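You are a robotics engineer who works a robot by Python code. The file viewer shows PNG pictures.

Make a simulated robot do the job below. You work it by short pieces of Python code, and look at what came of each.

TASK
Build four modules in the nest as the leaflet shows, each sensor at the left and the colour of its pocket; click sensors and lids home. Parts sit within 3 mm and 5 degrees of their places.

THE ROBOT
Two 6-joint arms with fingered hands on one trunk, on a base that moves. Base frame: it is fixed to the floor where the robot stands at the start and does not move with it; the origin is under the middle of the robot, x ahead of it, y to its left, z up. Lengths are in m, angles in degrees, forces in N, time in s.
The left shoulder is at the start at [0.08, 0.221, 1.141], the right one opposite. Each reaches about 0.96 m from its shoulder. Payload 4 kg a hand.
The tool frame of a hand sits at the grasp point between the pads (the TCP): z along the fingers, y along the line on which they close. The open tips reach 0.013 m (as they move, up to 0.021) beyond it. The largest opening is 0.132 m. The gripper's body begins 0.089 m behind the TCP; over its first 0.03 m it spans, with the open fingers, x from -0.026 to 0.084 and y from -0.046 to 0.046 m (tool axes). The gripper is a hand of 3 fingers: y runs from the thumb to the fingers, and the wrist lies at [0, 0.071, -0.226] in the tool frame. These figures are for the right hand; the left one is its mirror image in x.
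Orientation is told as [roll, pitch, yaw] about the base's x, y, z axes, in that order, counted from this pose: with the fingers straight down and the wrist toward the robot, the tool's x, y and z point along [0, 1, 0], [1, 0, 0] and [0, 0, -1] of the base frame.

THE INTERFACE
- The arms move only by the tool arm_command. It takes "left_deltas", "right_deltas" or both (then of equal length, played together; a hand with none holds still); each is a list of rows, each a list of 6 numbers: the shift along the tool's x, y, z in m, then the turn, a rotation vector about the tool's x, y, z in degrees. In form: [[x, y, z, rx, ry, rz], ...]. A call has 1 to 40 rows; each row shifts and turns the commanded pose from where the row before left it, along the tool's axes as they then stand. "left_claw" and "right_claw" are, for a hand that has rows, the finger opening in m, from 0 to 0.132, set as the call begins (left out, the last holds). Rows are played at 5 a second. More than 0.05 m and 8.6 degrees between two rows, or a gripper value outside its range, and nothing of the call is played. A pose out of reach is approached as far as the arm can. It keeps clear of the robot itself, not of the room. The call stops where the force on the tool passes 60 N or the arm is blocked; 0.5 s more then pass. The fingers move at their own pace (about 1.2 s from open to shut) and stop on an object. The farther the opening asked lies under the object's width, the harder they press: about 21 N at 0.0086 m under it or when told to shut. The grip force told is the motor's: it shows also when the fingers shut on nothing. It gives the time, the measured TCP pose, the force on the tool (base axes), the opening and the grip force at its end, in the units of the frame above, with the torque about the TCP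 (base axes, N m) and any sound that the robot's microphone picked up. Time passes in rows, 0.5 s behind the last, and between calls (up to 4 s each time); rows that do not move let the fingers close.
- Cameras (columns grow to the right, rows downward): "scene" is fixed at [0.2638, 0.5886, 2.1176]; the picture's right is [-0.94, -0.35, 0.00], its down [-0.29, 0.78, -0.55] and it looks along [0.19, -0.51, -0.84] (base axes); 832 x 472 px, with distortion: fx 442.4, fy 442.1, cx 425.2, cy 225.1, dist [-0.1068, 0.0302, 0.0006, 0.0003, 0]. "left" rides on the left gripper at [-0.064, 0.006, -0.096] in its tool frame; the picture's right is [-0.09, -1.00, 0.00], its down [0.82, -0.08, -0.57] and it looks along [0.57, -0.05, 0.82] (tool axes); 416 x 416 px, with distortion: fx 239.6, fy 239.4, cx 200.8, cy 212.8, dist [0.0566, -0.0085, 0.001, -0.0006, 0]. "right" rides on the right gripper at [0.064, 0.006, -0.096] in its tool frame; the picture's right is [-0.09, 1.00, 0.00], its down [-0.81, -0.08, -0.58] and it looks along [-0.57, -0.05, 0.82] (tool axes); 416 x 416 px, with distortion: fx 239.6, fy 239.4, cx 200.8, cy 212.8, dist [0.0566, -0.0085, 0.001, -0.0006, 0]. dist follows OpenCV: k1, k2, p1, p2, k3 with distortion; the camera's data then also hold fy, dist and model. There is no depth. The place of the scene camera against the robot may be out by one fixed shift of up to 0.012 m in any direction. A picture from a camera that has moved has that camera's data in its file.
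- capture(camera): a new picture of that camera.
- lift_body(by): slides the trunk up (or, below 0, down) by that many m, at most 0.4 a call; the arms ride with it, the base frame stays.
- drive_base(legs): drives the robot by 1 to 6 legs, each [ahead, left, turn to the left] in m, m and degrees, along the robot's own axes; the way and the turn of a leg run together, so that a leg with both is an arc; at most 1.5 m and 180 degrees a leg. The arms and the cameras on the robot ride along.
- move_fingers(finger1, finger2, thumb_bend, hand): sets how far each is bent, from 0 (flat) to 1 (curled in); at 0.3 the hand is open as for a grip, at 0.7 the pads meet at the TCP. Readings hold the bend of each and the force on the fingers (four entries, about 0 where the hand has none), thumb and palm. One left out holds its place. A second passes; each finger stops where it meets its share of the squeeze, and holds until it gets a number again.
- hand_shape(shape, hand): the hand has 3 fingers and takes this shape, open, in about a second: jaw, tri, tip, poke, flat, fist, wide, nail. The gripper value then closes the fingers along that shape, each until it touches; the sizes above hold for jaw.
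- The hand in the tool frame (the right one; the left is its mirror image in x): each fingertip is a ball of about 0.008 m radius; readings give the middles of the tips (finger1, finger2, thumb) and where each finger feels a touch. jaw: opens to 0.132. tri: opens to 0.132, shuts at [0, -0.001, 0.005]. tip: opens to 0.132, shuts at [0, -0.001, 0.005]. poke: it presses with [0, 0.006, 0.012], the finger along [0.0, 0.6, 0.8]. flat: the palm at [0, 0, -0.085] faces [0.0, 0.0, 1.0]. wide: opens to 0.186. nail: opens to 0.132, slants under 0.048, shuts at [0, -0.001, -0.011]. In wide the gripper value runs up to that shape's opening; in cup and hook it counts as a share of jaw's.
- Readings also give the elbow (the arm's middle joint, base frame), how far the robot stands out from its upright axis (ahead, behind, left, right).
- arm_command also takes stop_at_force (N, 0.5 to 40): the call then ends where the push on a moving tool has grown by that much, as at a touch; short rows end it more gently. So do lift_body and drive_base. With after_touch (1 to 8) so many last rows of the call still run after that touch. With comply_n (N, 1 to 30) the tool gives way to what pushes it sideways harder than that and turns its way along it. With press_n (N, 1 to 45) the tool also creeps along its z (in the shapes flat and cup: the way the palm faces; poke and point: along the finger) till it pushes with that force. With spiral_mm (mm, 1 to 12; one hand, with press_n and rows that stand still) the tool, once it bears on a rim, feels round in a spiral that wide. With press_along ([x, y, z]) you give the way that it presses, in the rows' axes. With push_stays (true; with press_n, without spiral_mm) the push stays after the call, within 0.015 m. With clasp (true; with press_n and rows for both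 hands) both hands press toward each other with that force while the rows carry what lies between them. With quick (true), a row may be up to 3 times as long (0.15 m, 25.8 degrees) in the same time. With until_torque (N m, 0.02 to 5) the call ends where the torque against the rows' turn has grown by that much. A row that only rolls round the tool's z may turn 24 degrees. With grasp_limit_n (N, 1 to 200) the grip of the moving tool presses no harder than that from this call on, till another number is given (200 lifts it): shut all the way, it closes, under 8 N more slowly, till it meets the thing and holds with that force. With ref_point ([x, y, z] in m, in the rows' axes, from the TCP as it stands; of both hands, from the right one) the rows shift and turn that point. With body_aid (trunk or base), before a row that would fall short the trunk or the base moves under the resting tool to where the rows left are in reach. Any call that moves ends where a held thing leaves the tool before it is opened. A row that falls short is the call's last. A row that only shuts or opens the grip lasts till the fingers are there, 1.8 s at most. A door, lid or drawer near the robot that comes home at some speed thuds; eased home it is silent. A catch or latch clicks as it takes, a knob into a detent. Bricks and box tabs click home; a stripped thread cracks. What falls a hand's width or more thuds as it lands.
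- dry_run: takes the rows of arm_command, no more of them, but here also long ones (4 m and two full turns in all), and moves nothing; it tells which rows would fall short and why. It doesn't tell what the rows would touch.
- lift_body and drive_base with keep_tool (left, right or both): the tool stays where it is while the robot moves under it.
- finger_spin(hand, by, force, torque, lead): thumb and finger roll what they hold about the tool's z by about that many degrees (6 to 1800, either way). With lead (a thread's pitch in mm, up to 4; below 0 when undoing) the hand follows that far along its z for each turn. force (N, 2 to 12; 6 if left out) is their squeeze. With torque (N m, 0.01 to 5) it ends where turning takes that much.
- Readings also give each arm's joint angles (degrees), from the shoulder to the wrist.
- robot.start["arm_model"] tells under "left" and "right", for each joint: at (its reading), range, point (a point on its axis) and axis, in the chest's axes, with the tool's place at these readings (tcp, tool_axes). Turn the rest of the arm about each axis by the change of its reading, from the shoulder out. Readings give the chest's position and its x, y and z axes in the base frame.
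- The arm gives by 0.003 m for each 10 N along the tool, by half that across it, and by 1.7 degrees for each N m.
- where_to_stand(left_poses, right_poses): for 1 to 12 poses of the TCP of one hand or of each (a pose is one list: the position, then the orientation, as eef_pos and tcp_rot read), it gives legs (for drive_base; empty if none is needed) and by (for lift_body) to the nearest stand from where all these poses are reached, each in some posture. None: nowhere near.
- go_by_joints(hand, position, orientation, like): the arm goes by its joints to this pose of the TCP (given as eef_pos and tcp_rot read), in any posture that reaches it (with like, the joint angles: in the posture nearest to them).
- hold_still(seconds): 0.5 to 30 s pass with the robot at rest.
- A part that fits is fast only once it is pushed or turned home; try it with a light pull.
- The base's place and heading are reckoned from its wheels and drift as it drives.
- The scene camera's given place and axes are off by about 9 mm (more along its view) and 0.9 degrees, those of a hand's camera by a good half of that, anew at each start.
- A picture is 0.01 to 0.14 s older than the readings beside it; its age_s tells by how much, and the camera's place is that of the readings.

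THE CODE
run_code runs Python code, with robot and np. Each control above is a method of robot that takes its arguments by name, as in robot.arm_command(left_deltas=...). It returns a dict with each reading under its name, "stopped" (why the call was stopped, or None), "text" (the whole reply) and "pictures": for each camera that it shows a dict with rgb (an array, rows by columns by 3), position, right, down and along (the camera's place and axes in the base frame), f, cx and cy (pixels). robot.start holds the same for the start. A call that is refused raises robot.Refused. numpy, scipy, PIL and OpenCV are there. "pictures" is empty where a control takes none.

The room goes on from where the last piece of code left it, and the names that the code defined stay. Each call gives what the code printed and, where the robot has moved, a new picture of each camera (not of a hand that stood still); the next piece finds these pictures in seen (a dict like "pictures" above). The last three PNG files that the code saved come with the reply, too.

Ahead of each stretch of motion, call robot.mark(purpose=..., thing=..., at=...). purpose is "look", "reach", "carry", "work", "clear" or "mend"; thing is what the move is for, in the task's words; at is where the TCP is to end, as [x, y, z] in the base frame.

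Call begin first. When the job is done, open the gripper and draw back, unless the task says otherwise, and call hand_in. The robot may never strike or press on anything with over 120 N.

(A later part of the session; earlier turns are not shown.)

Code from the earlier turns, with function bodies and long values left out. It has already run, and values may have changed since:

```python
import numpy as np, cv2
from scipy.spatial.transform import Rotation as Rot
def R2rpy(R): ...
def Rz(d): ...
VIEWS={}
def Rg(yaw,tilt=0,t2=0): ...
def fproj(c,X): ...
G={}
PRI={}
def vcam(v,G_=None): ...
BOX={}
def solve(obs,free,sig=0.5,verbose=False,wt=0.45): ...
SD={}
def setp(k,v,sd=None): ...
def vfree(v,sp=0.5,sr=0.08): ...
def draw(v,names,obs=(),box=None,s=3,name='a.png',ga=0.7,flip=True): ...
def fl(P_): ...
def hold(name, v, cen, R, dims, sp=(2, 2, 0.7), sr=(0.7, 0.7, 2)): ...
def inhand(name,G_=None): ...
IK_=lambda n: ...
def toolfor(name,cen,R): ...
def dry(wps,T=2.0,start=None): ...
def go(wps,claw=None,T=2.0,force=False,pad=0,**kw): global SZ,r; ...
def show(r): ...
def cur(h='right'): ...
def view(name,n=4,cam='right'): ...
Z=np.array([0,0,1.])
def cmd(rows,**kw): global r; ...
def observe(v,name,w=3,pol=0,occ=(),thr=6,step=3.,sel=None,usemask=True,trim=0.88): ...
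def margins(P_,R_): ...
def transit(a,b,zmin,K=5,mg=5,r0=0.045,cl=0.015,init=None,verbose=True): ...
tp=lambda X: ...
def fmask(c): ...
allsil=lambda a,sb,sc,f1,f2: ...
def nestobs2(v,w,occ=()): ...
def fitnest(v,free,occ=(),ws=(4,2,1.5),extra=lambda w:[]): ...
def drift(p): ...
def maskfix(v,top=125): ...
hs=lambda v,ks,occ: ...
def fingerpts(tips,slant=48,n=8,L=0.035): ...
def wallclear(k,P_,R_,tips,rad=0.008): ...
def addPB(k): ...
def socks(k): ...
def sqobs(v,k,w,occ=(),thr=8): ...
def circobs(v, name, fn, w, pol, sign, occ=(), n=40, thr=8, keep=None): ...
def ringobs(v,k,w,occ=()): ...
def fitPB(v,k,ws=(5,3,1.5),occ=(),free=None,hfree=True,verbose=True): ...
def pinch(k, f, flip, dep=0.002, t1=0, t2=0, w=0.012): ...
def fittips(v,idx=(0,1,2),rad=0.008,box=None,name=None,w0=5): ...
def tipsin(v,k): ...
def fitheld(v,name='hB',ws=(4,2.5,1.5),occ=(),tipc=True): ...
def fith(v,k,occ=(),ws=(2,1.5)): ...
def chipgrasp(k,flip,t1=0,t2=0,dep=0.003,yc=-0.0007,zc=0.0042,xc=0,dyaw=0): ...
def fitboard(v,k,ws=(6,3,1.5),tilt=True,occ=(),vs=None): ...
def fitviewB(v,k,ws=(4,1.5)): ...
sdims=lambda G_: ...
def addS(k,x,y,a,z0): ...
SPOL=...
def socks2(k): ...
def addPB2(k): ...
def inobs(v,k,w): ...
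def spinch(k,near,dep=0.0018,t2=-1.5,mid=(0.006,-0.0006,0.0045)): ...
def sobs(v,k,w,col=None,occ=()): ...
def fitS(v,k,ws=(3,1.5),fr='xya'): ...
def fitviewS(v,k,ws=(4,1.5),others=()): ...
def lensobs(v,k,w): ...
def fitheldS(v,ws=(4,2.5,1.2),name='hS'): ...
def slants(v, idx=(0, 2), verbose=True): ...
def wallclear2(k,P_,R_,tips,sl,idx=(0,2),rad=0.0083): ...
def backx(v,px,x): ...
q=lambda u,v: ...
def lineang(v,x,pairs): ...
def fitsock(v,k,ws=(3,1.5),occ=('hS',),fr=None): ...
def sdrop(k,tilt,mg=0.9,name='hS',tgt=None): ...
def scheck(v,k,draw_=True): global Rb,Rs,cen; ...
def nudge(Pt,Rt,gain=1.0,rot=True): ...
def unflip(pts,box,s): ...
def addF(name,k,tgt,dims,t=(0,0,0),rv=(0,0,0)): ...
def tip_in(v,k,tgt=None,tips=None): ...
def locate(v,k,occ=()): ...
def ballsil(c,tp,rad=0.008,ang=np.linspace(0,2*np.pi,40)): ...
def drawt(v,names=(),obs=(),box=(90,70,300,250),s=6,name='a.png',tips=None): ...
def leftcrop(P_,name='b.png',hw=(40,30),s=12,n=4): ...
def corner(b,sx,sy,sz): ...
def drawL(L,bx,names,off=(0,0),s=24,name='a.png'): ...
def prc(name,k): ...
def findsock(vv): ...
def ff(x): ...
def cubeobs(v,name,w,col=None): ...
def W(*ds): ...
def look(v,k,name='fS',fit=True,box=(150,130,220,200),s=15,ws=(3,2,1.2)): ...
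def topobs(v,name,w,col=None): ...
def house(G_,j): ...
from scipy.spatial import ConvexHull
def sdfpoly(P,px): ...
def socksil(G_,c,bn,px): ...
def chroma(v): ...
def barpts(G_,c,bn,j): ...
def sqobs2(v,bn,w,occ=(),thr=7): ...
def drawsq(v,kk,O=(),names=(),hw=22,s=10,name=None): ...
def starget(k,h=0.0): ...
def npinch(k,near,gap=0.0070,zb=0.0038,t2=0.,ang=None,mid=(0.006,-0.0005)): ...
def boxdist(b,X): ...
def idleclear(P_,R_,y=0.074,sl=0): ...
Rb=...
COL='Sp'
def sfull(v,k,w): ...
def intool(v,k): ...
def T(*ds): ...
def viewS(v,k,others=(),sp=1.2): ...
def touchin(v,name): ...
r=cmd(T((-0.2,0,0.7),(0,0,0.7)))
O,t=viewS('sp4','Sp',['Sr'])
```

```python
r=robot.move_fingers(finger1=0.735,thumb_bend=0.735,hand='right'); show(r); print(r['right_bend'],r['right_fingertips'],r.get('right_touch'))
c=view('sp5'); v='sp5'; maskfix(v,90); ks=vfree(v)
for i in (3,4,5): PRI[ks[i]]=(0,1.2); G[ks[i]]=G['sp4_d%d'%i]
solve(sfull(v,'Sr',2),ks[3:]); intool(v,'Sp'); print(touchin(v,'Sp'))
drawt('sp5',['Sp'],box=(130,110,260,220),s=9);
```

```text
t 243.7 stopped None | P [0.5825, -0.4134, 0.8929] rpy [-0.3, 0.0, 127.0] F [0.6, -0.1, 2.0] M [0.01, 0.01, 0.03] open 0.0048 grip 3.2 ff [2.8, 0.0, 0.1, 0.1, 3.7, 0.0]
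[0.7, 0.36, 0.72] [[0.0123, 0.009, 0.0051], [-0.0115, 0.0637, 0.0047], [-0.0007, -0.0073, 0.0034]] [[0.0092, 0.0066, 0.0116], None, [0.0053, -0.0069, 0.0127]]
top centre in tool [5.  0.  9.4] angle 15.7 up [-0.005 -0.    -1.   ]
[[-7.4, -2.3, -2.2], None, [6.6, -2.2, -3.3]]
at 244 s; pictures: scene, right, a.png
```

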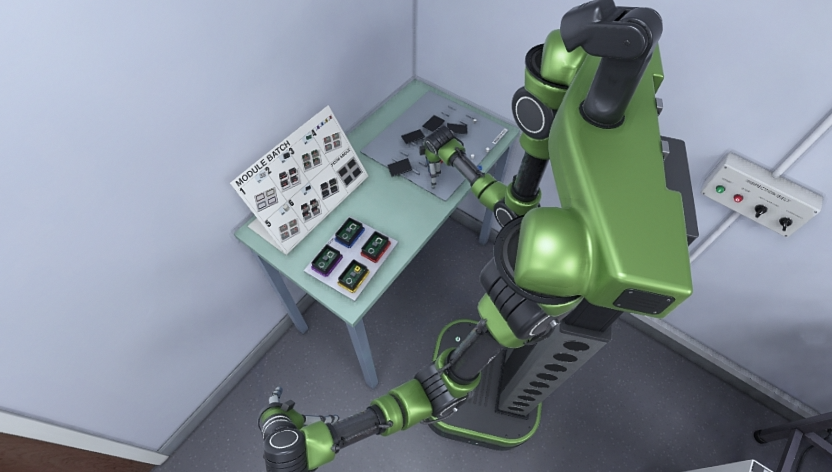

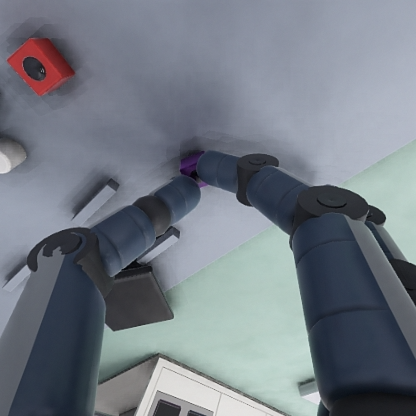

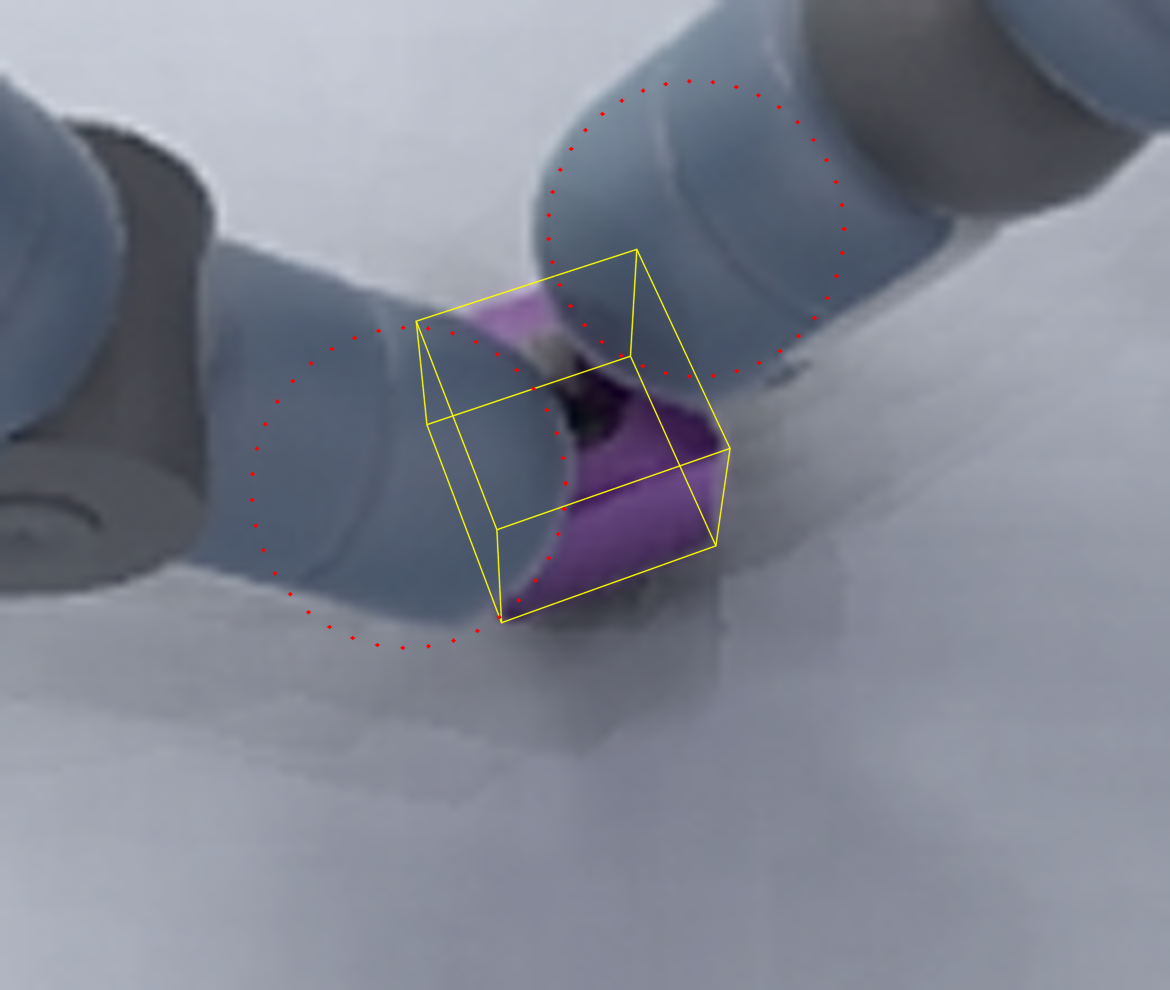

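```python
robot.mark(purpose='carry',thing='purple sensor',at=fl(starget('Pp')[0]+Z*0.017))
r=cmd(T((0,0,-0.4),(0,0,-0.4),(0,0,-0.4),(0,0,-0.5),(0,0,-1),(0,0,-1.5))); print(r['right_bend'],r['right_fingertips'],r.get('right_touch'))
c=view('sp6'); v='sp6'; maskfix(v,90); ks=vfree(v)
for i in (3,4,5): PRI[ks[i]]=(0,1.2); G[ks[i]]=G['sp4_d%d'%i]
solve(sfull(v,'Sr',3),ks[3:])
b=BOX['Sp'](G,None); hold('hS','sp5',b[0],b[1],sdims,sp=(1,1,0.7),sr=(4,4,4))
drawt('sp6',['hS'],box=(130,110,260,220),s=9);
```

```text
t 245.3 stopped None | P [0.5836, -0.4127, 0.897] rpy [-0.3, 0.0, 127.0] F [0.7, 0.0, -0.3] M [-0.03, 0.01, -0.01] open 0.0045 grip 2.9 ff [2.9, 0.0, 0.0, 0.1, 3.1, 0.1]
[0.69, 0.36, 0.72] [[0.0123, 0.009, 0.0051], [-0.0115, 0.0637, 0.0047], [-0.0007, -0.0073, 0.0034]] [[0.0081, 0.0066, 0.0125], None, [0.0047, -0.0056, 0.0129]]
at 245 s; pictures: scene, right, a.png
```

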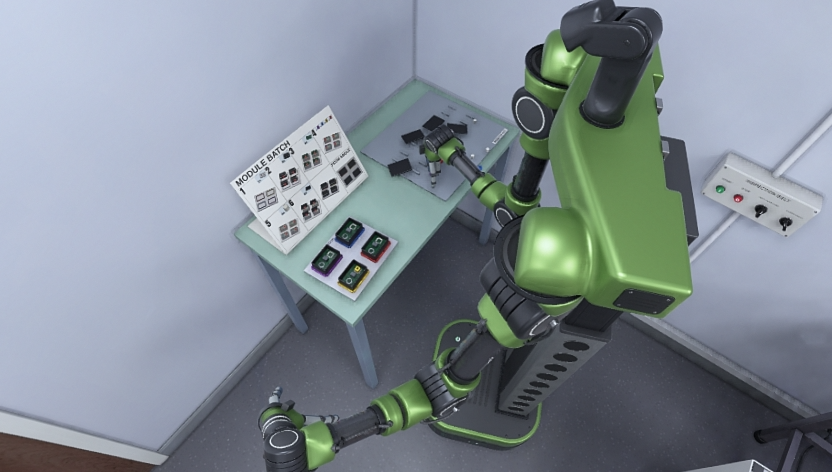

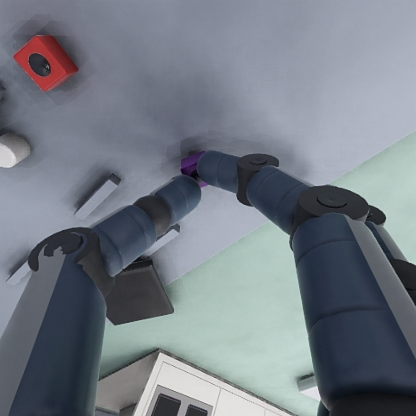

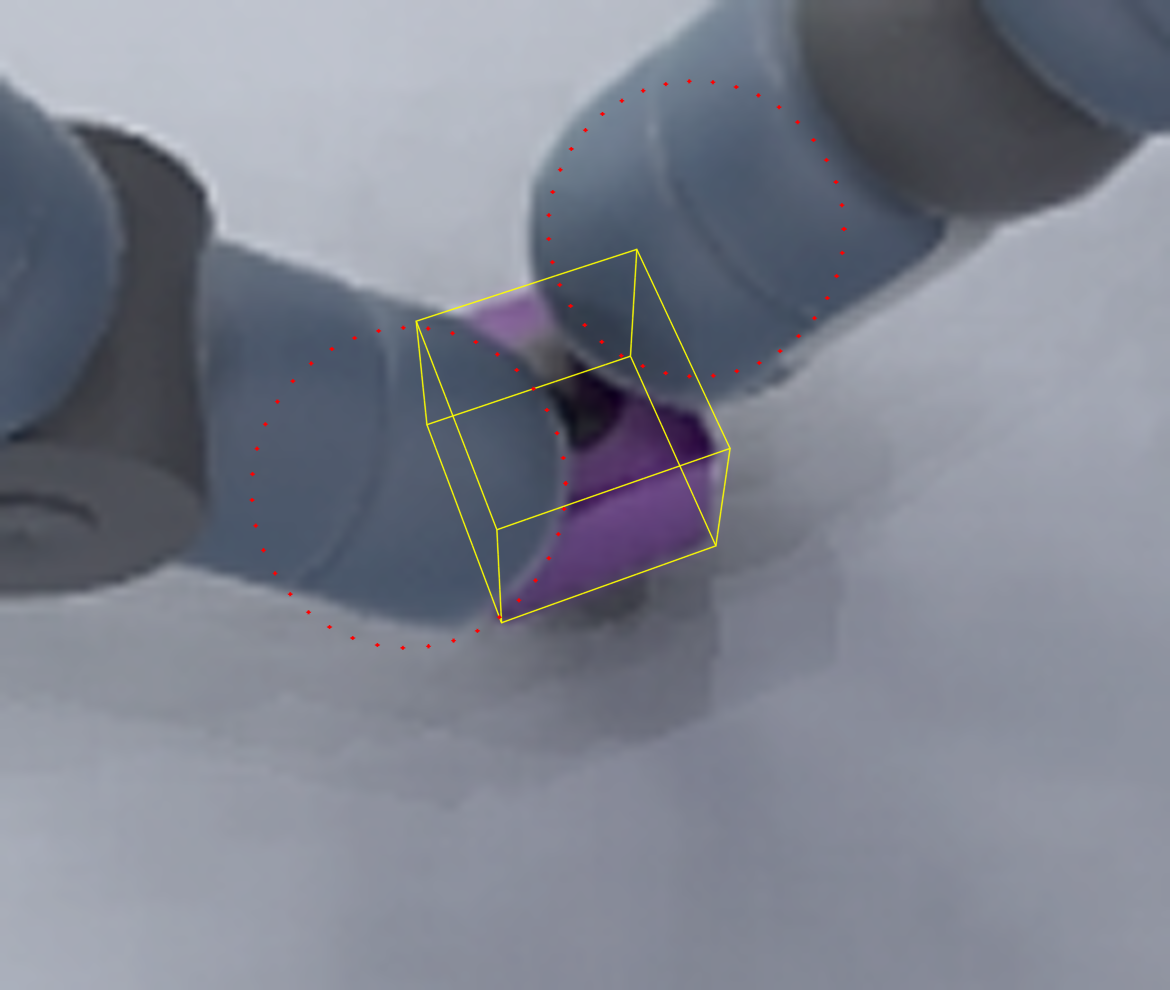

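```python
def tipmask(v,grow=1.5):
    c=vcam(v); V=VIEWS[v]; m=fmask(V)
    return m
def heldobs(v,w,name='hS'):
    return [observe(v,name,w,SPOL[COL],sel=allsil,trim=.75,thr=4,step=1.5),lensobs(v,name,w),observe(v,name,min(w,1.2),0,sel=lambda a,sb,sc,f1,f2:f1 and f2,trim=.7,thr=2,step=1.5)]
for w in (2,1.2): O=heldobs('sp6',w); solve(O,IK_('hS'),verbose=True)
print(np.round([G[q_] for q_ in IK_('hS')],1),np.round([SD[q_] for q_ in IK_('hS')],1)); intool('sp6','hS')
draw('sp6',['hS'],O,box=(160,135,230,200),s=15,name='b.png')
def sgoal(k,h,name='hS',tgt=None):
    cen,Rb=(tgt or starget)(k); t,Ri=inhand(name); R0_=Rg(155)@Ri
    Rs=max([Rb@Rz(90*j) for j in range(4)],key=lambda R_:np.trace(R_.T@R0_))
    return toolfor(name,cen+Z*h,Rs),cen,Rs
(Pt,Rt),cen,Rs=sgoal('Pp',0.014); print(Pt,np.round(R2rpy(Rt),1),idleclear(Pt-Z*0.014,Rt,0.0637,5))
P0,R0c=cur(); a=(P0+Z*0.035,R0c); b=(Pt+Z*0.024,Rt)
tr_=transit(a,b,0.952); go([(a[0],a[1],0.02)]+[(p,R_,0.036,6) for p,R_ in tr_]+[(Pt,Rt,0.015)]); print(r['right_bend'],r.get('right_touch'))
```

```text
sp6 hS:21/0.11 lens:3/0.14 hS:12/0.07
sp6 hS:21/0.09 lens:3/0.10 hS:11/0.08
[-0.6 -0.1 -0.1  0.8 -0.3  1.1] [0.3 0.3 0.7 1.1 2.8 2.3]
top centre in tool [5.3 0.6 9.5] angle 16.8 up [ 0.009  0.001 -1.   ]
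[0.76438454 0.03676035 0.92482772] [ 5.000e-01 -1.000e-01  1.536e+02] {'Pp': 17.2, 'Pb': 90.7, 'Py': 14.2, 'Pr': 90.2}
[[583, -413, 931, 127, 0, 0], [613, -338, 952, 131, 0, 0], [644, -263, 952, 136, 0, 0], [674, -188, 952, 140, 0, 0], [704, -113, 952, 145, 0, 0], [734, -38, 952, 149, 0, 0], [764, 37, 949, 154, -1, 0]]
rows 19 margins [68 16 36 37 44 17 56] max step 5.7 room 0.113 q_end [ -21   22    0   72  -34  -72 -120]
t 249.4 stopped None | P [0.7642, 0.0365, 0.9242] rpy [0.8, 0.0, 153.7] F [-0.3, 0.0, -1.6] M [-0.01, -0.06, 0.02] open 0.0041 grip 2.8 ff [2.7, 0.1, 0.0, 0.0, 2.8, 0.0]
   err mm/deg [-0.2 -0.3 -0.6] [-0.27  0.08  0.1 ]
[0.69, 0.36, 0.72] [[0.0078, 0.0072, 0.0138], None, [0.006, -0.0067, 0.0132]]
at 249 s; pictures: scene, right, b.png
```

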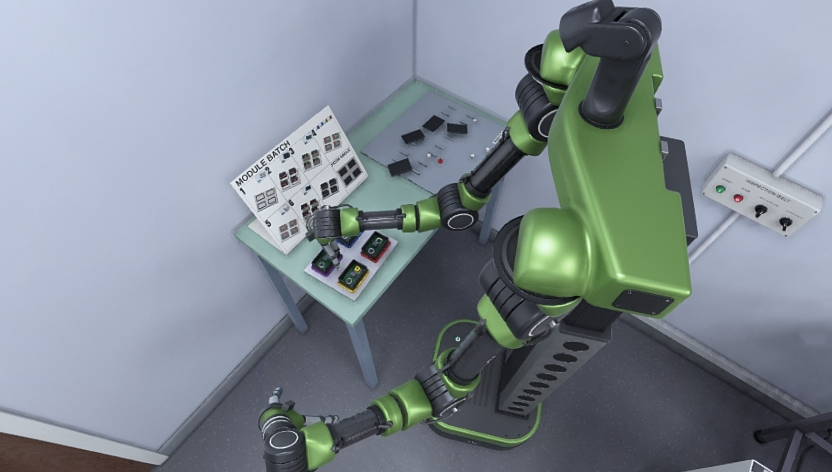

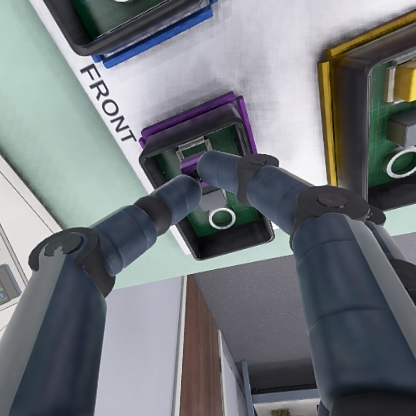

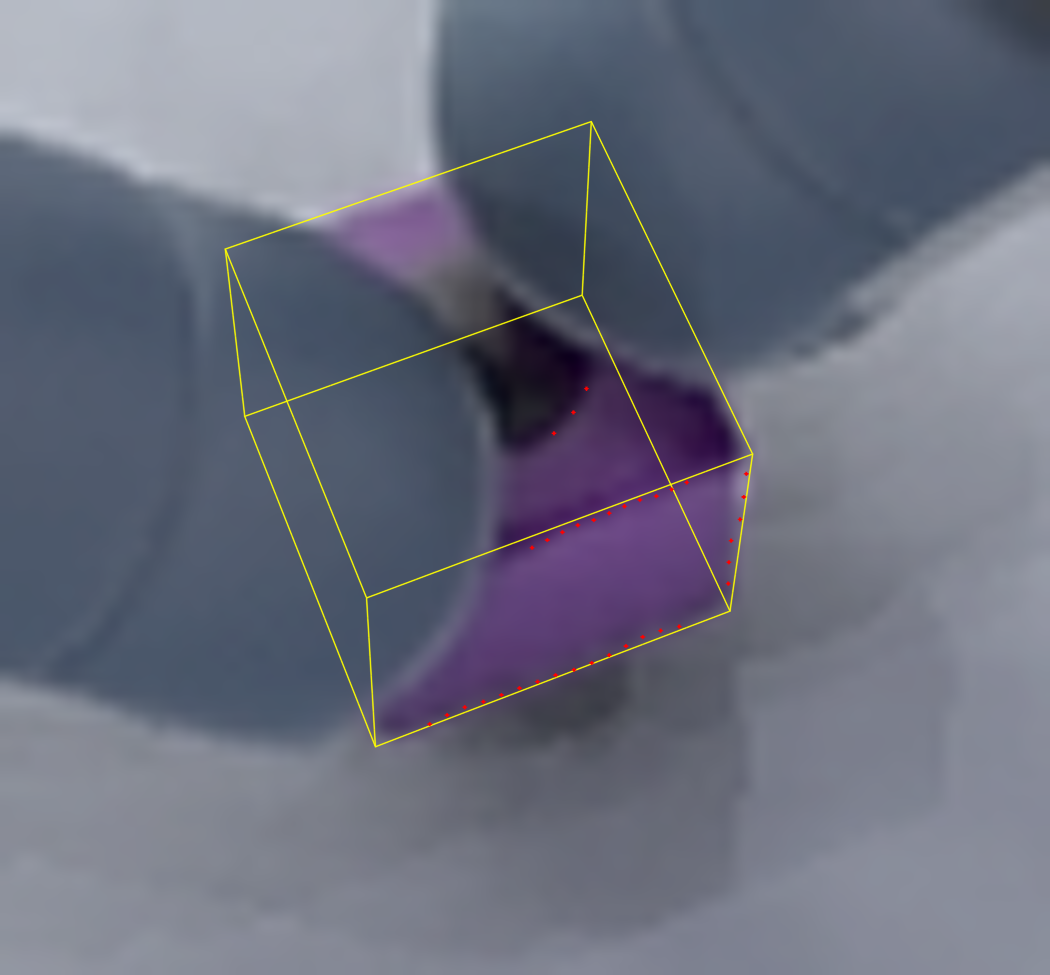

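```python
def scheck2(v,k,name='hS',fitb=True,fith_=True,ws=(4,2,1.3)):
    global cen,Rb,Rs
    c=view(v); maskfix(v,90); O=[]
    if fith_:
        for w in (2,1.2): O=heldobs(v,w,name); solve(O,IK_(name))
    ks=vfree(v)
    for i in (3,4,5): PRI[ks[i]]=(0,1.0)
    for w in ws:
        inobs(v,k,w); oc=['wall%d'%j for j in range(4)]+[name]
        O2=nestobs2(v,w)+sqobs2(v,'B'+k,min(w,2),oc)+ringobs(v,'B'+k,min(w,2.5),oc); solve(O2,ks+(['B'+k+n for n in 'uva'] if (w<2.5 and fitb) else []),verbose=w==ws[-1])
    print('inhand',np.round([G[q_] for q_ in IK_(name)],1),'board',np.round([G['B'+k+n] for n in 'uva'],2),'view',np.round([G[q_] for q_ in ks[3:]],1))
    _,cen,Rs=sgoal(k,0,name); Rb=starget(k)[1]; b=BOX[name](G,vcam(v)); bot=Rb.T@(b[0]-b[1][:,2]*b[2][2]-cen)*1e3+[0,0,G['ch']*500]
    print('bottom in socket frame',np.round(bot,2),'rot',np.round(np.degrees(Rot.from_matrix(b[1]@Rs.T).as_rotvec()@Rb),1))
    c=vcam(v); x,y=fproj(c,np.array([cen]))[0].astype(int); pts=[]
    for j in range(4):
        P=fproj(c,barpts(G,c,'B'+k,j)); H=ConvexHull(P)
        for i0,i1 in H.simplices: pts+=[P[i0]*(1-t)+P[i1]*t for t in np.linspace(0,1,8)]
    draw(v,[name],O+[dict(v=v,me=np.array(pts))]+O2[-2:],box=(x-40,y-32,x+55,y+78),s=11,name='a.png'); return bot
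bot=scheck2('sp7','Pp')
```

```text
sp7 nest:24/0.21 Pp0:7/0.16 Pp1:12/0.04 Pb3:15/0.03 Py1:12/0.08 Py2:17/0.12 b0:2/0.28 b2:5/0.19 b3:13/0.65 ro:33/0.11 ri:40/0.17
inhand [-0.5 -0.2 -0.1  0.8 -1.   0.9] board [ 0.93  1.6  -0.58] view [-0.4  0.1  0.1]
bottom in socket frame [ 0.68  0.09 14.24] rot [ 0.8 -0.2  0.4]
at 249 s; pictures: a.png
```

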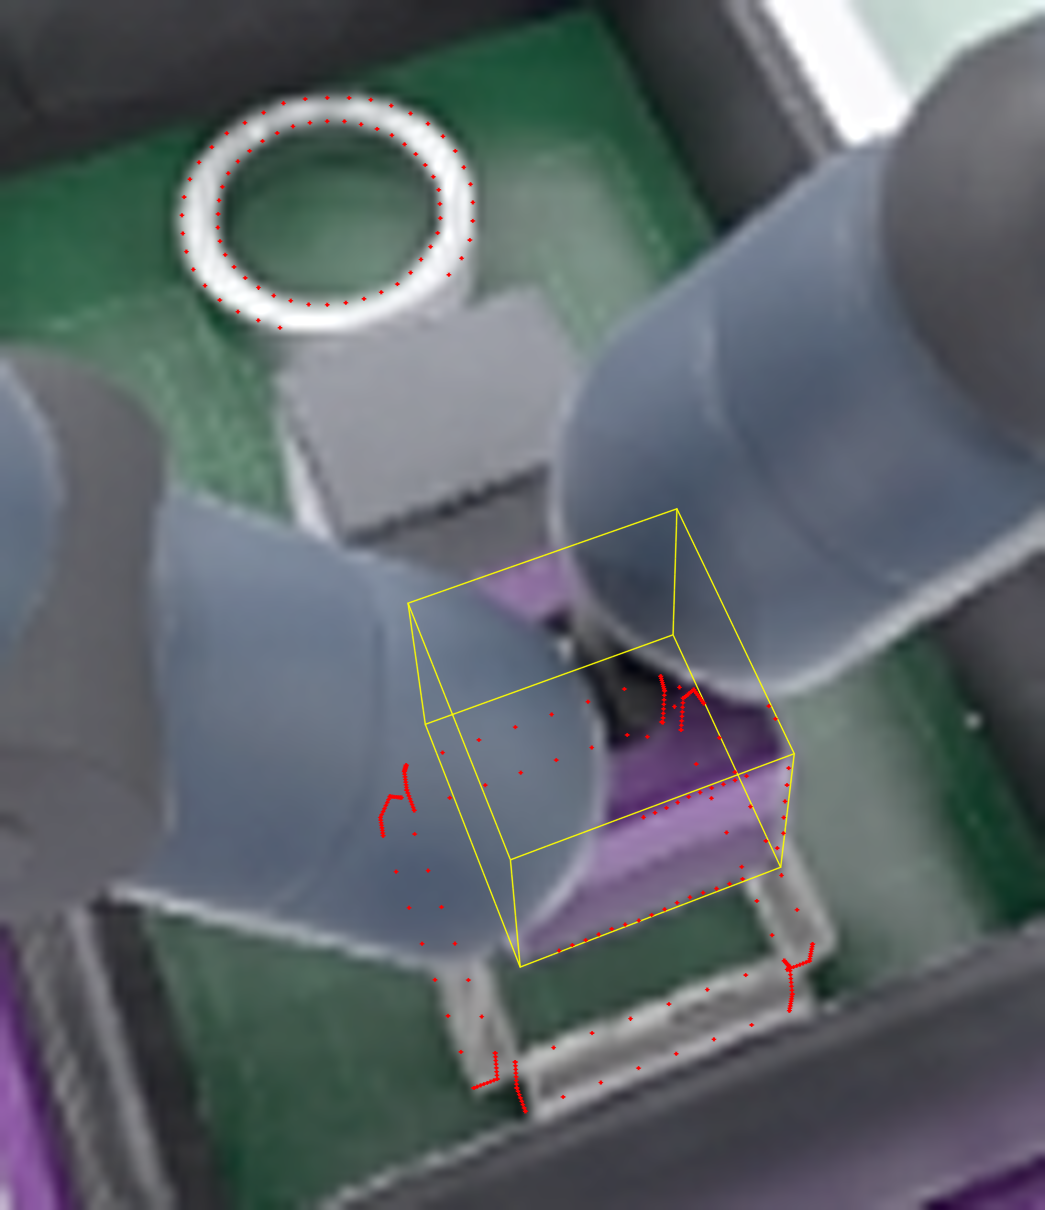

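```python
r=cmd(W((-0.2,0,-3),(0,0,-3),(0,0,-1.5)),stop_at_force=3); print(r.get('right_touch'))
bot=scheck2('sp8','Pp')
```

```text
t 250.5 stopped None | P [0.7627, 0.0377, 0.9162] rpy [0.8, 0.0, 153.7] F [-0.1, -0.1, 0.2] M [0.02, -0.02, 0.0] open 0.0041 grip 2.5 ff [2.7, 0.0, 0.1, 0.0, 2.7, 0.0]
[[0.0066, 0.0072, 0.014], None, [0.0043, -0.0057, 0.0131]]
sp8 nest:25/0.24 Pp0:6/0.06 Pp1:13/0.07 Pb3:16/0.07 Py1:11/0.05 Py2:17/0.11 b0:1/0.41 b2:2/0.30 b3:13/0.72 ro:33/0.16 ri:40/0.18
inhand [-0.6 -0.1 -0.1  0.3 -0.3  1.3] board [ 0.93  1.62 -0.5 ] view [-0.3 -0.7  0.1]
bottom in socket frame [ 0.08 -0.96  6.42] rot [ 0.  -0.7  0.9]
at 251 s; pictures: scene, right, a.png
```

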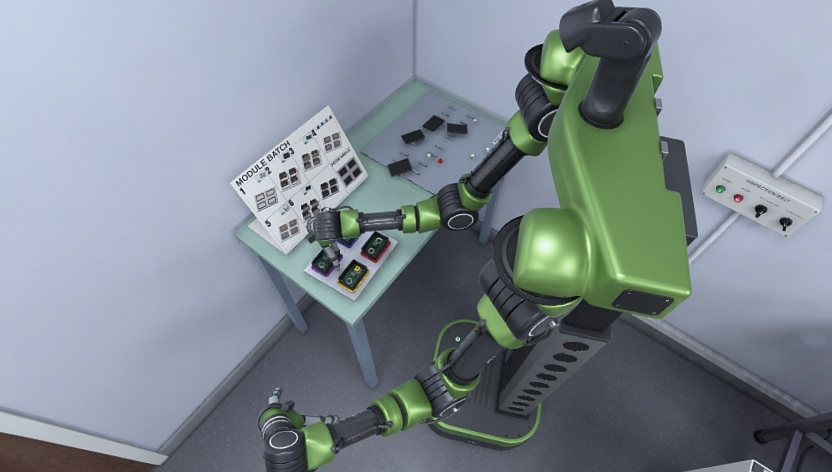

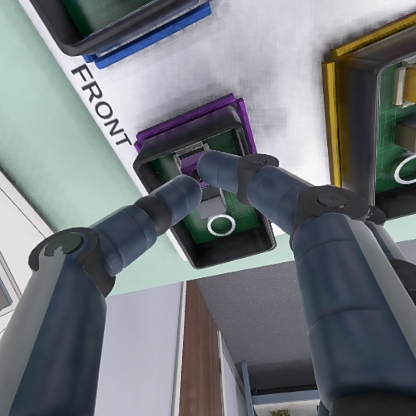

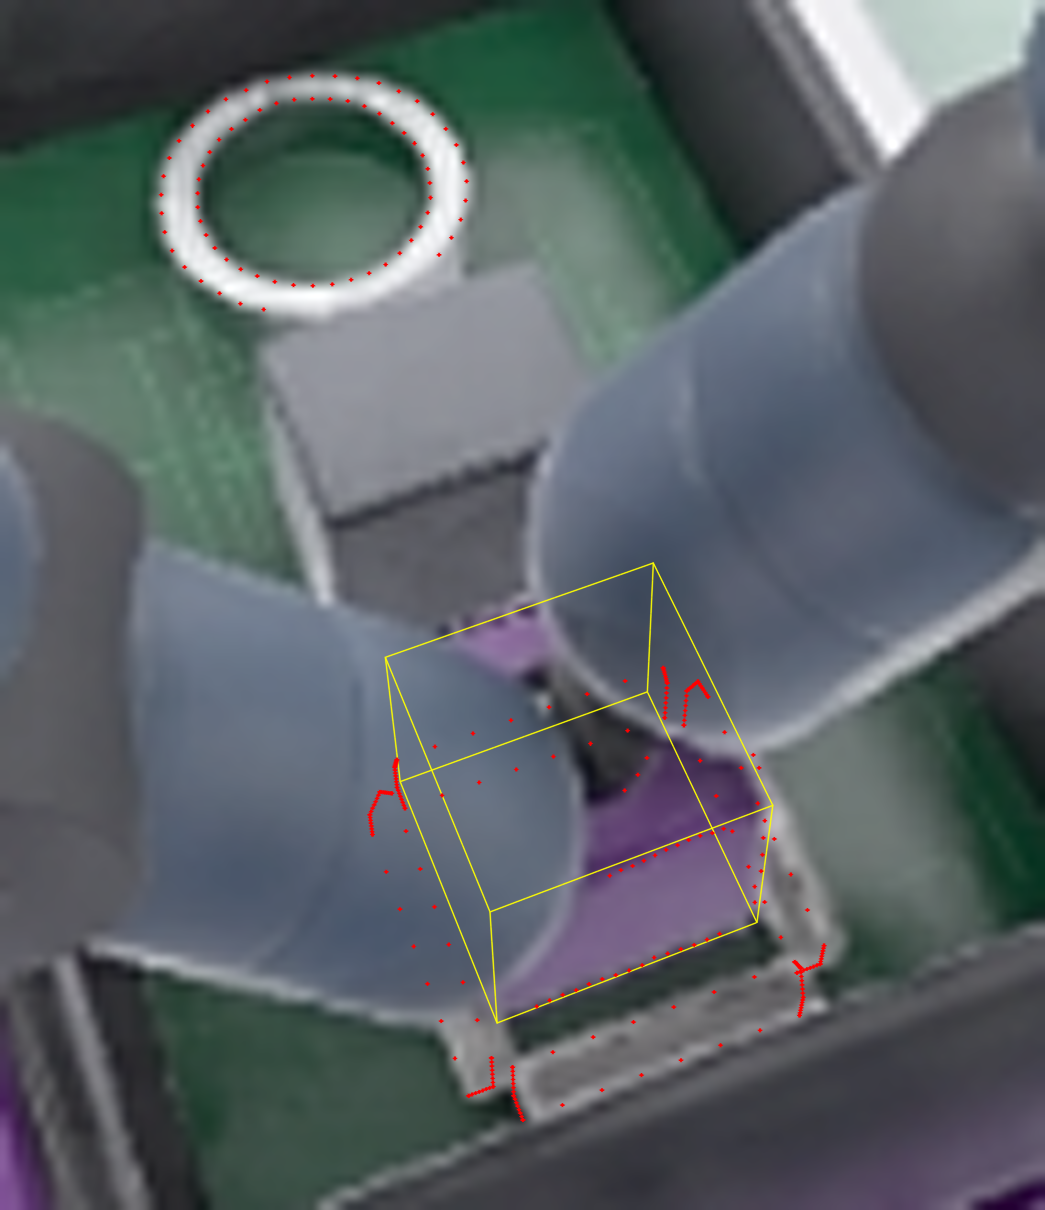

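```python
r=cmd(W((0.2,0.8,0),(0,0,-0.8),(0,0,-1.2),(0,0,-1.2),(0,0,-1.0)),stop_at_force=2.5); print(r.get('right_touch'))
bot=scheck2('sp9','Pp',fitb=False,fith_=False); print('F',np.round(Rb.T@r['right_force'],1))
```

```text
t 251.9 stopped None | P [0.7635, 0.0362, 0.9133] rpy [0.8, 0.0, 153.7] F [0.6, -0.5, 1.6] M [-0.04, -0.05, 0.03] open 0.0041 grip 3.1 ff [3.1, 0.0, 0.0, 0.0, 3.1, 0.0]
[[0.0082, 0.0072, 0.0126], None, [0.0046, -0.0067, 0.0133]]
sp9 nest:24/0.16 Pp0:6/0.11 Pp1:13/0.03 Pb3:16/0.05 Py1:10/0.05 Py2:16/0.09 b3:11/0.16 ro:31/0.08 ri:40/0.11
inhand [-0.6 -0.1 -0.1  0.3 -0.3  1.3] board [ 0.93  1.62 -0.5 ] view [-0.1 -0.3 -0.4]
bottom in socket frame [0.43 0.15 3.12] rot [ 0.  -0.7  0.8]
F [0.4 0.7 1.6]
at 252 s; pictures: scene, right, a.png
```

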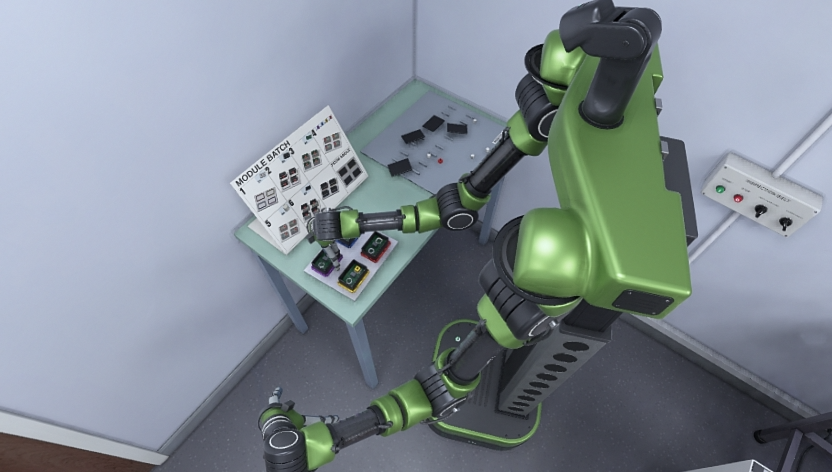

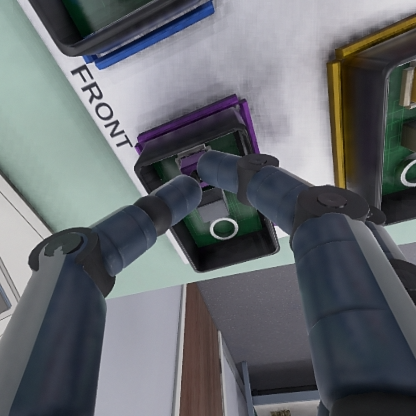

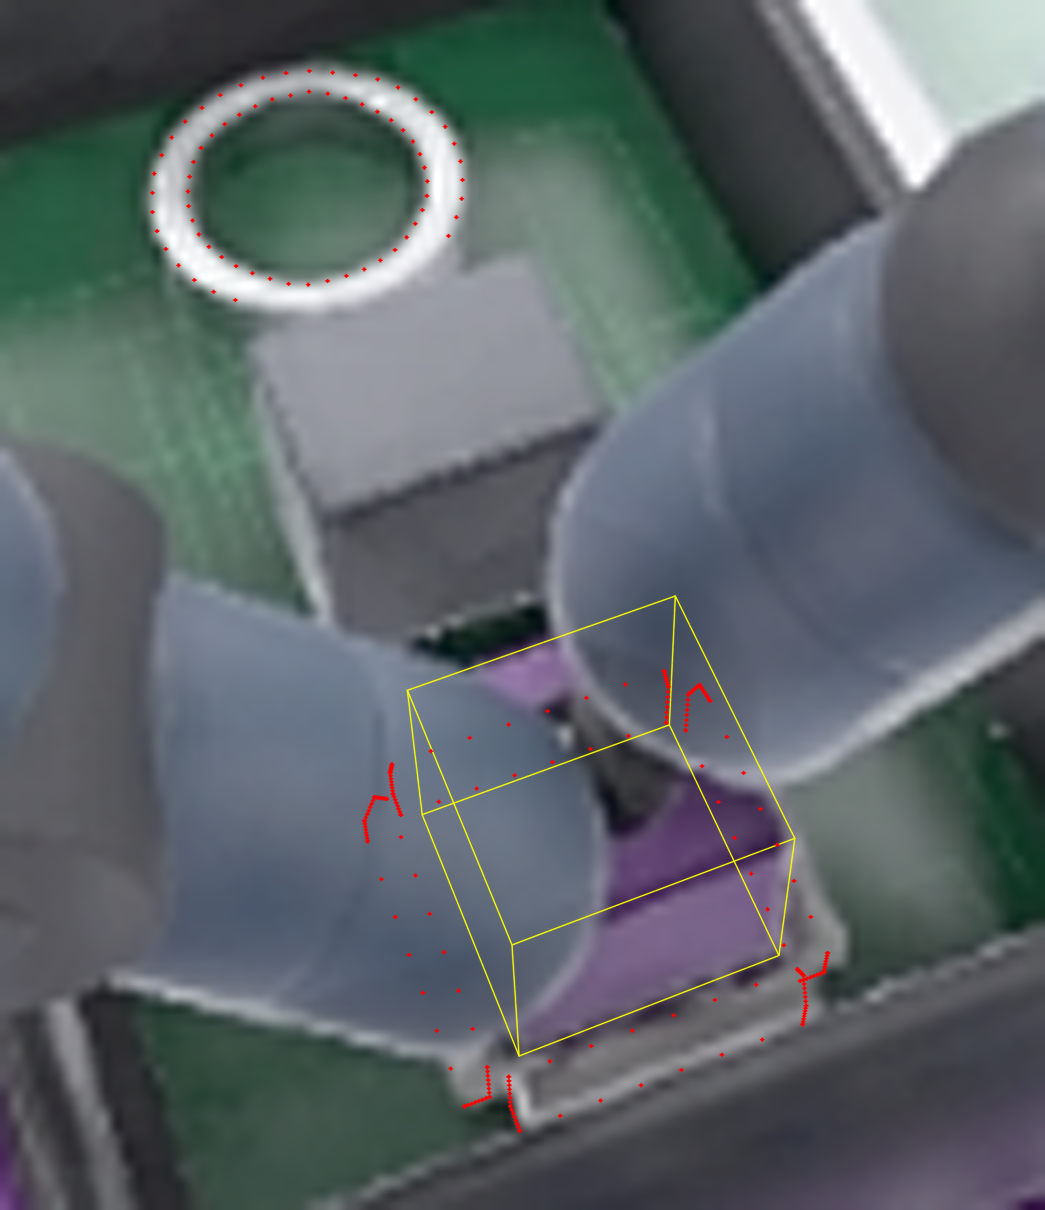

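```python
robot.mark(purpose='work',thing='purple sensor (click home)',at=fl(cur()[0]-Z*0.003))
r=cmd(W(*[(0,0,-1.3)]*6),stop_at_force=9); print(r['right_bend'],r.get('right_touch'))
bot=scheck2('sp10','Pp',fitb=False,fith_=False); print('F',np.round(Rb.T@r['right_force'],1))
```

```text
t 253.7 stopped stopped in row 6 (right hand): the force on the tool changed by as much as was asked; the commanded pose now lies on the row's line, as far along as the tool got | P [0.764, 0.0368, 0.913] rpy [0.8, 0.1, 153.6] F [0.0, -0.5, 4.1] M [-0.01, 0.03, 0.01] open 0.0042 grip 4.5 ff [5.7, 0.0, 0.0, 0.0, 3.7, 0.1]
   > heard: snap
   > stopped in row 6 (right hand): the force on the tool changed by as much as was asked; the commanded pose now lies on the row's line, as far along as the tool got
[0.69, 0.36, 0.72] [[0.0092, 0.0077, 0.0132], None, [0.0043, -0.0058, 0.0126]]
sp10 nest:28/0.25 Pp0:5/0.03 Pp1:13/0.25 Pb3:16/0.06 Py1:7/0.38 Py2:16/0.35 ro:31/0.26 ri:39/0.32
inhand [-0.6 -0.1 -0.1  0.3 -0.3  1.3] board [ 0.93  1.62 -0.5 ] view [-0.3  0.2 -0.6]
bottom in socket frame [0.22 0.43 1.46] rot [ 0.  -0.8  0.8]
F [0.5 0.1 4.1]
at 254 s; pictures: scene, a.png
```

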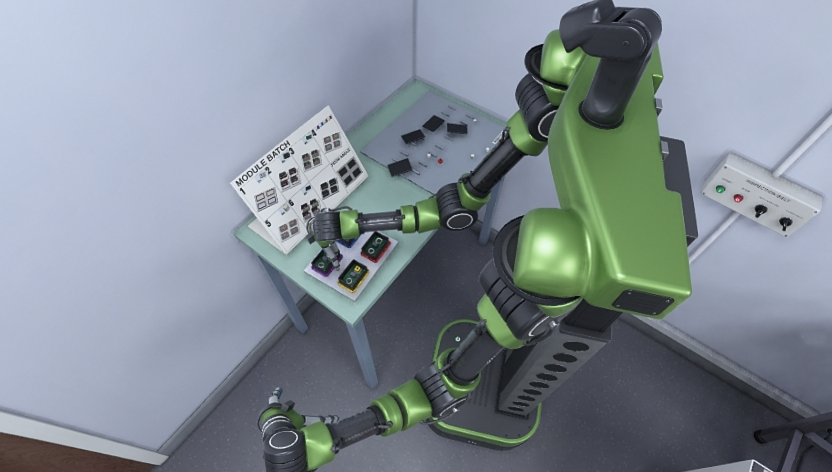

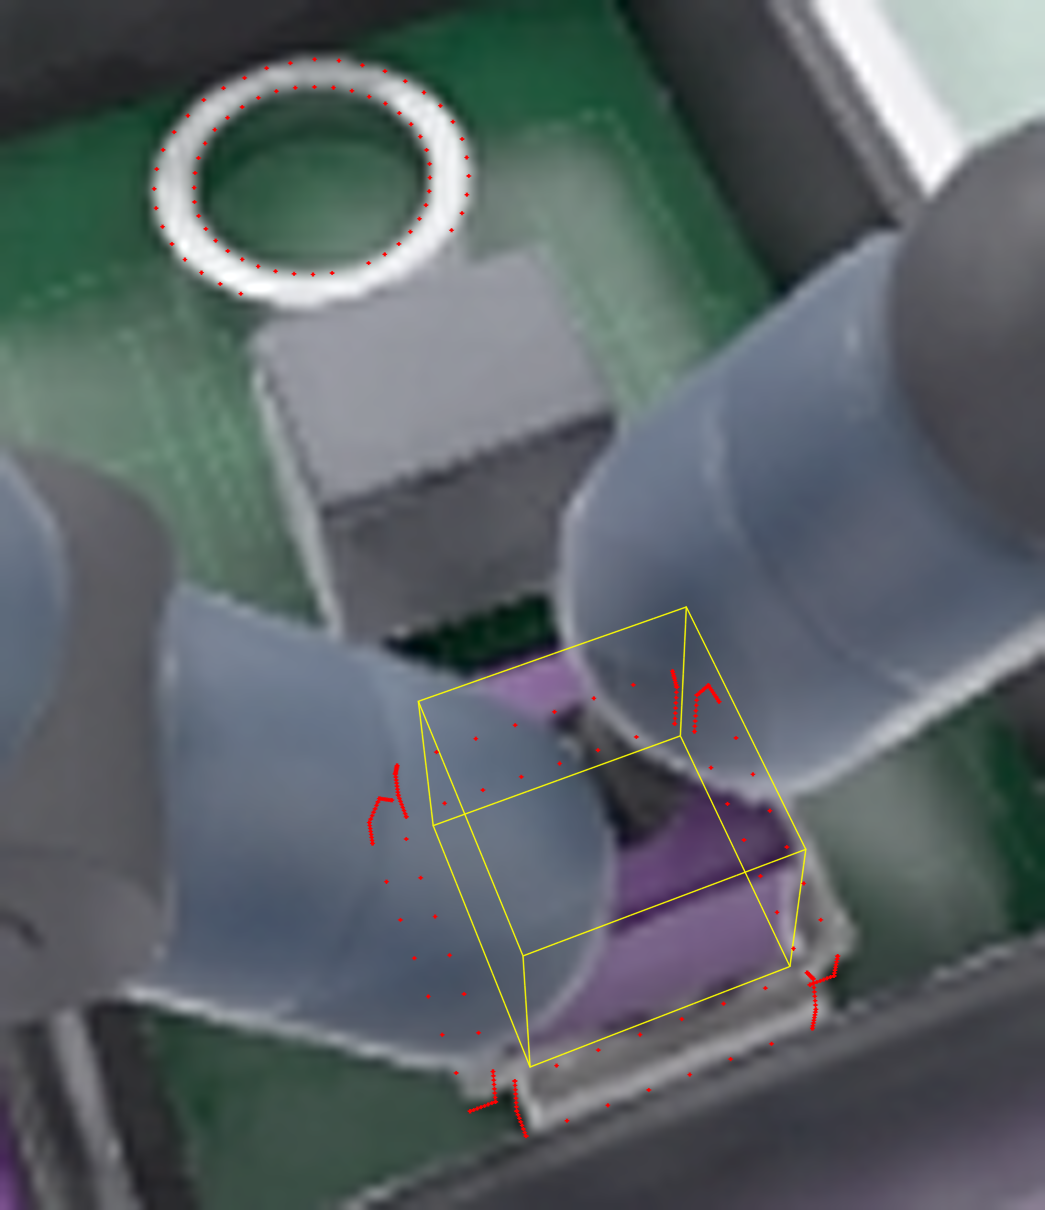

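```python
robot.mark(purpose='clear',thing='purple sensor',at=fl(cur()[0]+Z*0.033))
r=robot.move_fingers(finger1=0.68,thumb_bend=0.685,hand='right'); show(r); print(r['right_bend'],r['right_fingertips'],r.get('right_touch'))
r=cmd(W((0,0,2),(0,0,5),(0,0,12),(0,0,14)))
def seated(v,k,col):
    c=view(v); maskfix(v,90); ks=vfree(v); nm='S'+k
    addF(nm,k,starget,sdims,(0,0,0),(0,0,0)); setp(nm+'_t2',0,0.05); setp(nm+'_r0',0,0.2); setp(nm+'_r1',0,0.2)
    for w in (4,2,1.3):
        inobs(v,k,w); oc=['wall%d'%j for j in range(4)]+[nm]
        O2=nestobs2(v,w)+sqobs2(v,'B'+k,min(w,2),oc)+ringobs(v,'B'+k,min(w,2.5),oc); solve(O2,ks+(['B'+k+n for n in 'uva'] if w<2.5 else []),verbose=w<2)
    for w in (3,1.5): O=topobs(v,nm,w,col); solve(O,IK_(nm))
    print('board',np.round([G['B'+k+n] for n in 'uva'],2),'sensor',np.round([G[q_] for q_ in IK_(nm)],1))
    c=vcam(v); x,y=fproj(c,np.array([BOX['B'+k](G,None)[0]]))[0].astype(int)
    draw(v,[nm],O+O2,box=(max(x-80,0),max(y-85,0),x+80,y+75),s=7,name='a.png')
seated('sp11','Pp','Sp')
```

```text
t 255.0 stopped None | P [0.7644, 0.0378, 0.9129] rpy [0.7, 0.1, 153.6] F [-1.8, 0.6, 1.8] M [-0.02, 0.02, 0.02] open 0.0103 grip 1.9 ff [1.1, 0.1, 0.1, 0.1, 3.1, 0.0]
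[0.69, 0.36, 0.67] [[0.0123, 0.009, 0.0051], [-0.0115, 0.0637, 0.0047], [-0.0004, -0.0124, 0.0042]] [[0.0123, 0.018, 0.0045], None, [-0.002, -0.0227, 0.0049]]
t 256.2 stopped stopped in row 4 (right hand): the held thing left the tool; the commanded pose is now the measured one | P [0.7645, 0.0365, 0.918] rpy [0.7, 0.1, 153.6] F [-1.0, 0.7, -0.3] M [-0.02, -0.02, 0.03] open 0.0104 grip 0.1 ff [0.0, 0.1, 0.0, 0.1, 0.0, 0.1]
   > stopped in row 4 (right hand): the held thing left the tool; the commanded pose is now the measured one
sp11 nest:25/0.11 Pp0:6/0.14 Pp1:13/0.06 Pb3:16/0.06 Py1:11/0.08 Py2:17/0.08 b2:3/0.28 ro:33/0.08 ri:40/0.11
board [ 0.27  1.67 -0.45] sensor [-0.3  0.6  0.   0.   0.   2.3]
at 256 s; pictures: scene, right, a.png
```

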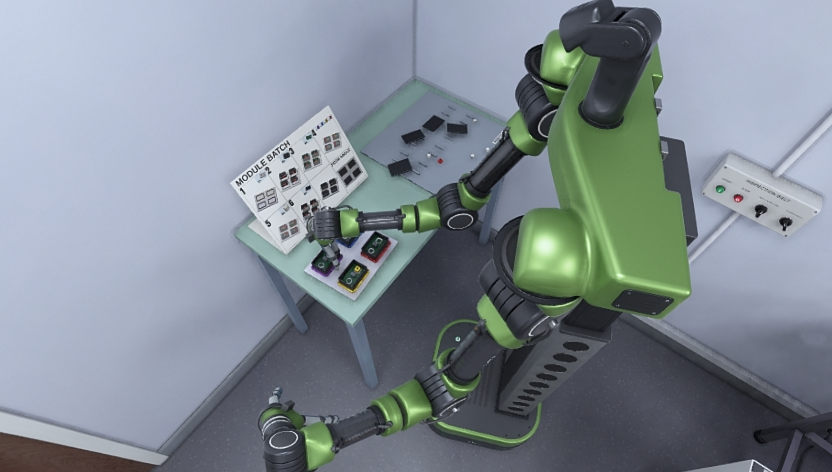

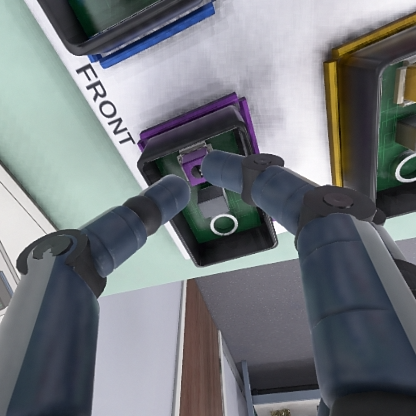

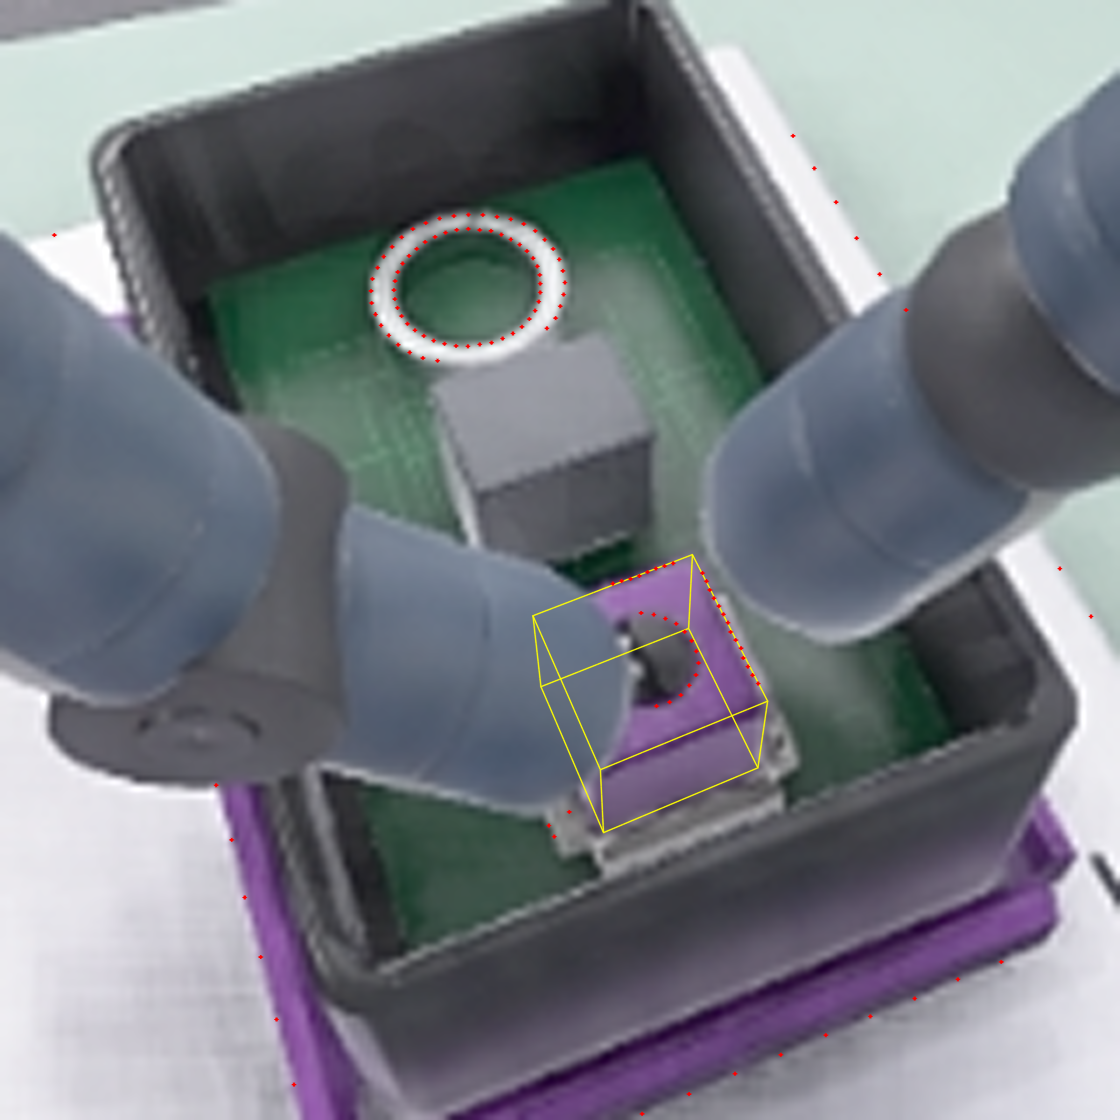

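```python
for an in (15.6,20,24,27):
    PS,RS=npinch('Sr',130,ang=an,gap=0.0062); m,q=margins(PS,RS); print(an,np.round(R2rpy(RS),1),np.round(m),np.round(q))
PS,RS=npinch('Sr',130,ang=24.,gap=0.0062)
P0,R0c=cur(); a=(P0+Z*0.03,R0c)
tr_=transit(a,(PS+Z*0.04,RS),0.95); wps=[(a[0],a[1],0.025)]+tr_+[(PS+Z*0.014,RS,0.02)]; d,qs=dry(wps); print(r['right_fingertips'],r['right_bend'])
```

```text
15.6 [  0.   0. 137.] [ 56.  25.  52.  60.  40.  -8. 108.] [ 51.  -1.   0.  95.   0. -55. 180.]
20 [  0.    0.  132.6] [ 57.  24.  52.  60.  40.  -2. 108.] [  50.   -1.    0.   95.   -4.  -55. -174.]
24 [  0.    0.  128.6] [ 58.  24.  52.  60.  40.   4. 107.] [  49.   -0.    0.   95.   -8.  -55. -168.]
27 [  0.    0.  125.6] [ 59.  24.  52.  59.  41.   8. 107.] [  48.   -0.    0.   95.  -10.  -56. -164.]
[[764, 36, 949, 154, -1, 0], [733, -51, 950, 149, -1, 0], [702, -138, 950, 145, 0, 0], [671, -225, 950, 141, 0, 0], [639, -312, 950, 137, 0, 0], [608, -399, 950, 133, 0, 0], [577, -486, 932, 129, 0, 0]]
rows 18 margins [58 18 38 38 43  4 57] max step 6.5 room 0.113 q_end [  49    0    0   97   -8  -58 -168]
every row is in reach
right fingertips at the last pose, as now bent (base frame): [[0.561, -0.484, 0.9], [0.547, -0.428, 0.9], [0.585, -0.495, 0.901]]
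[[0.0117, 0.0118, 0.0053], [-0.0115, 0.0637, 0.0047], [-0.0001, -0.0117, 0.0042]] [0.68, 0.36, 0.68]
at 256 s; pictures: scene
```

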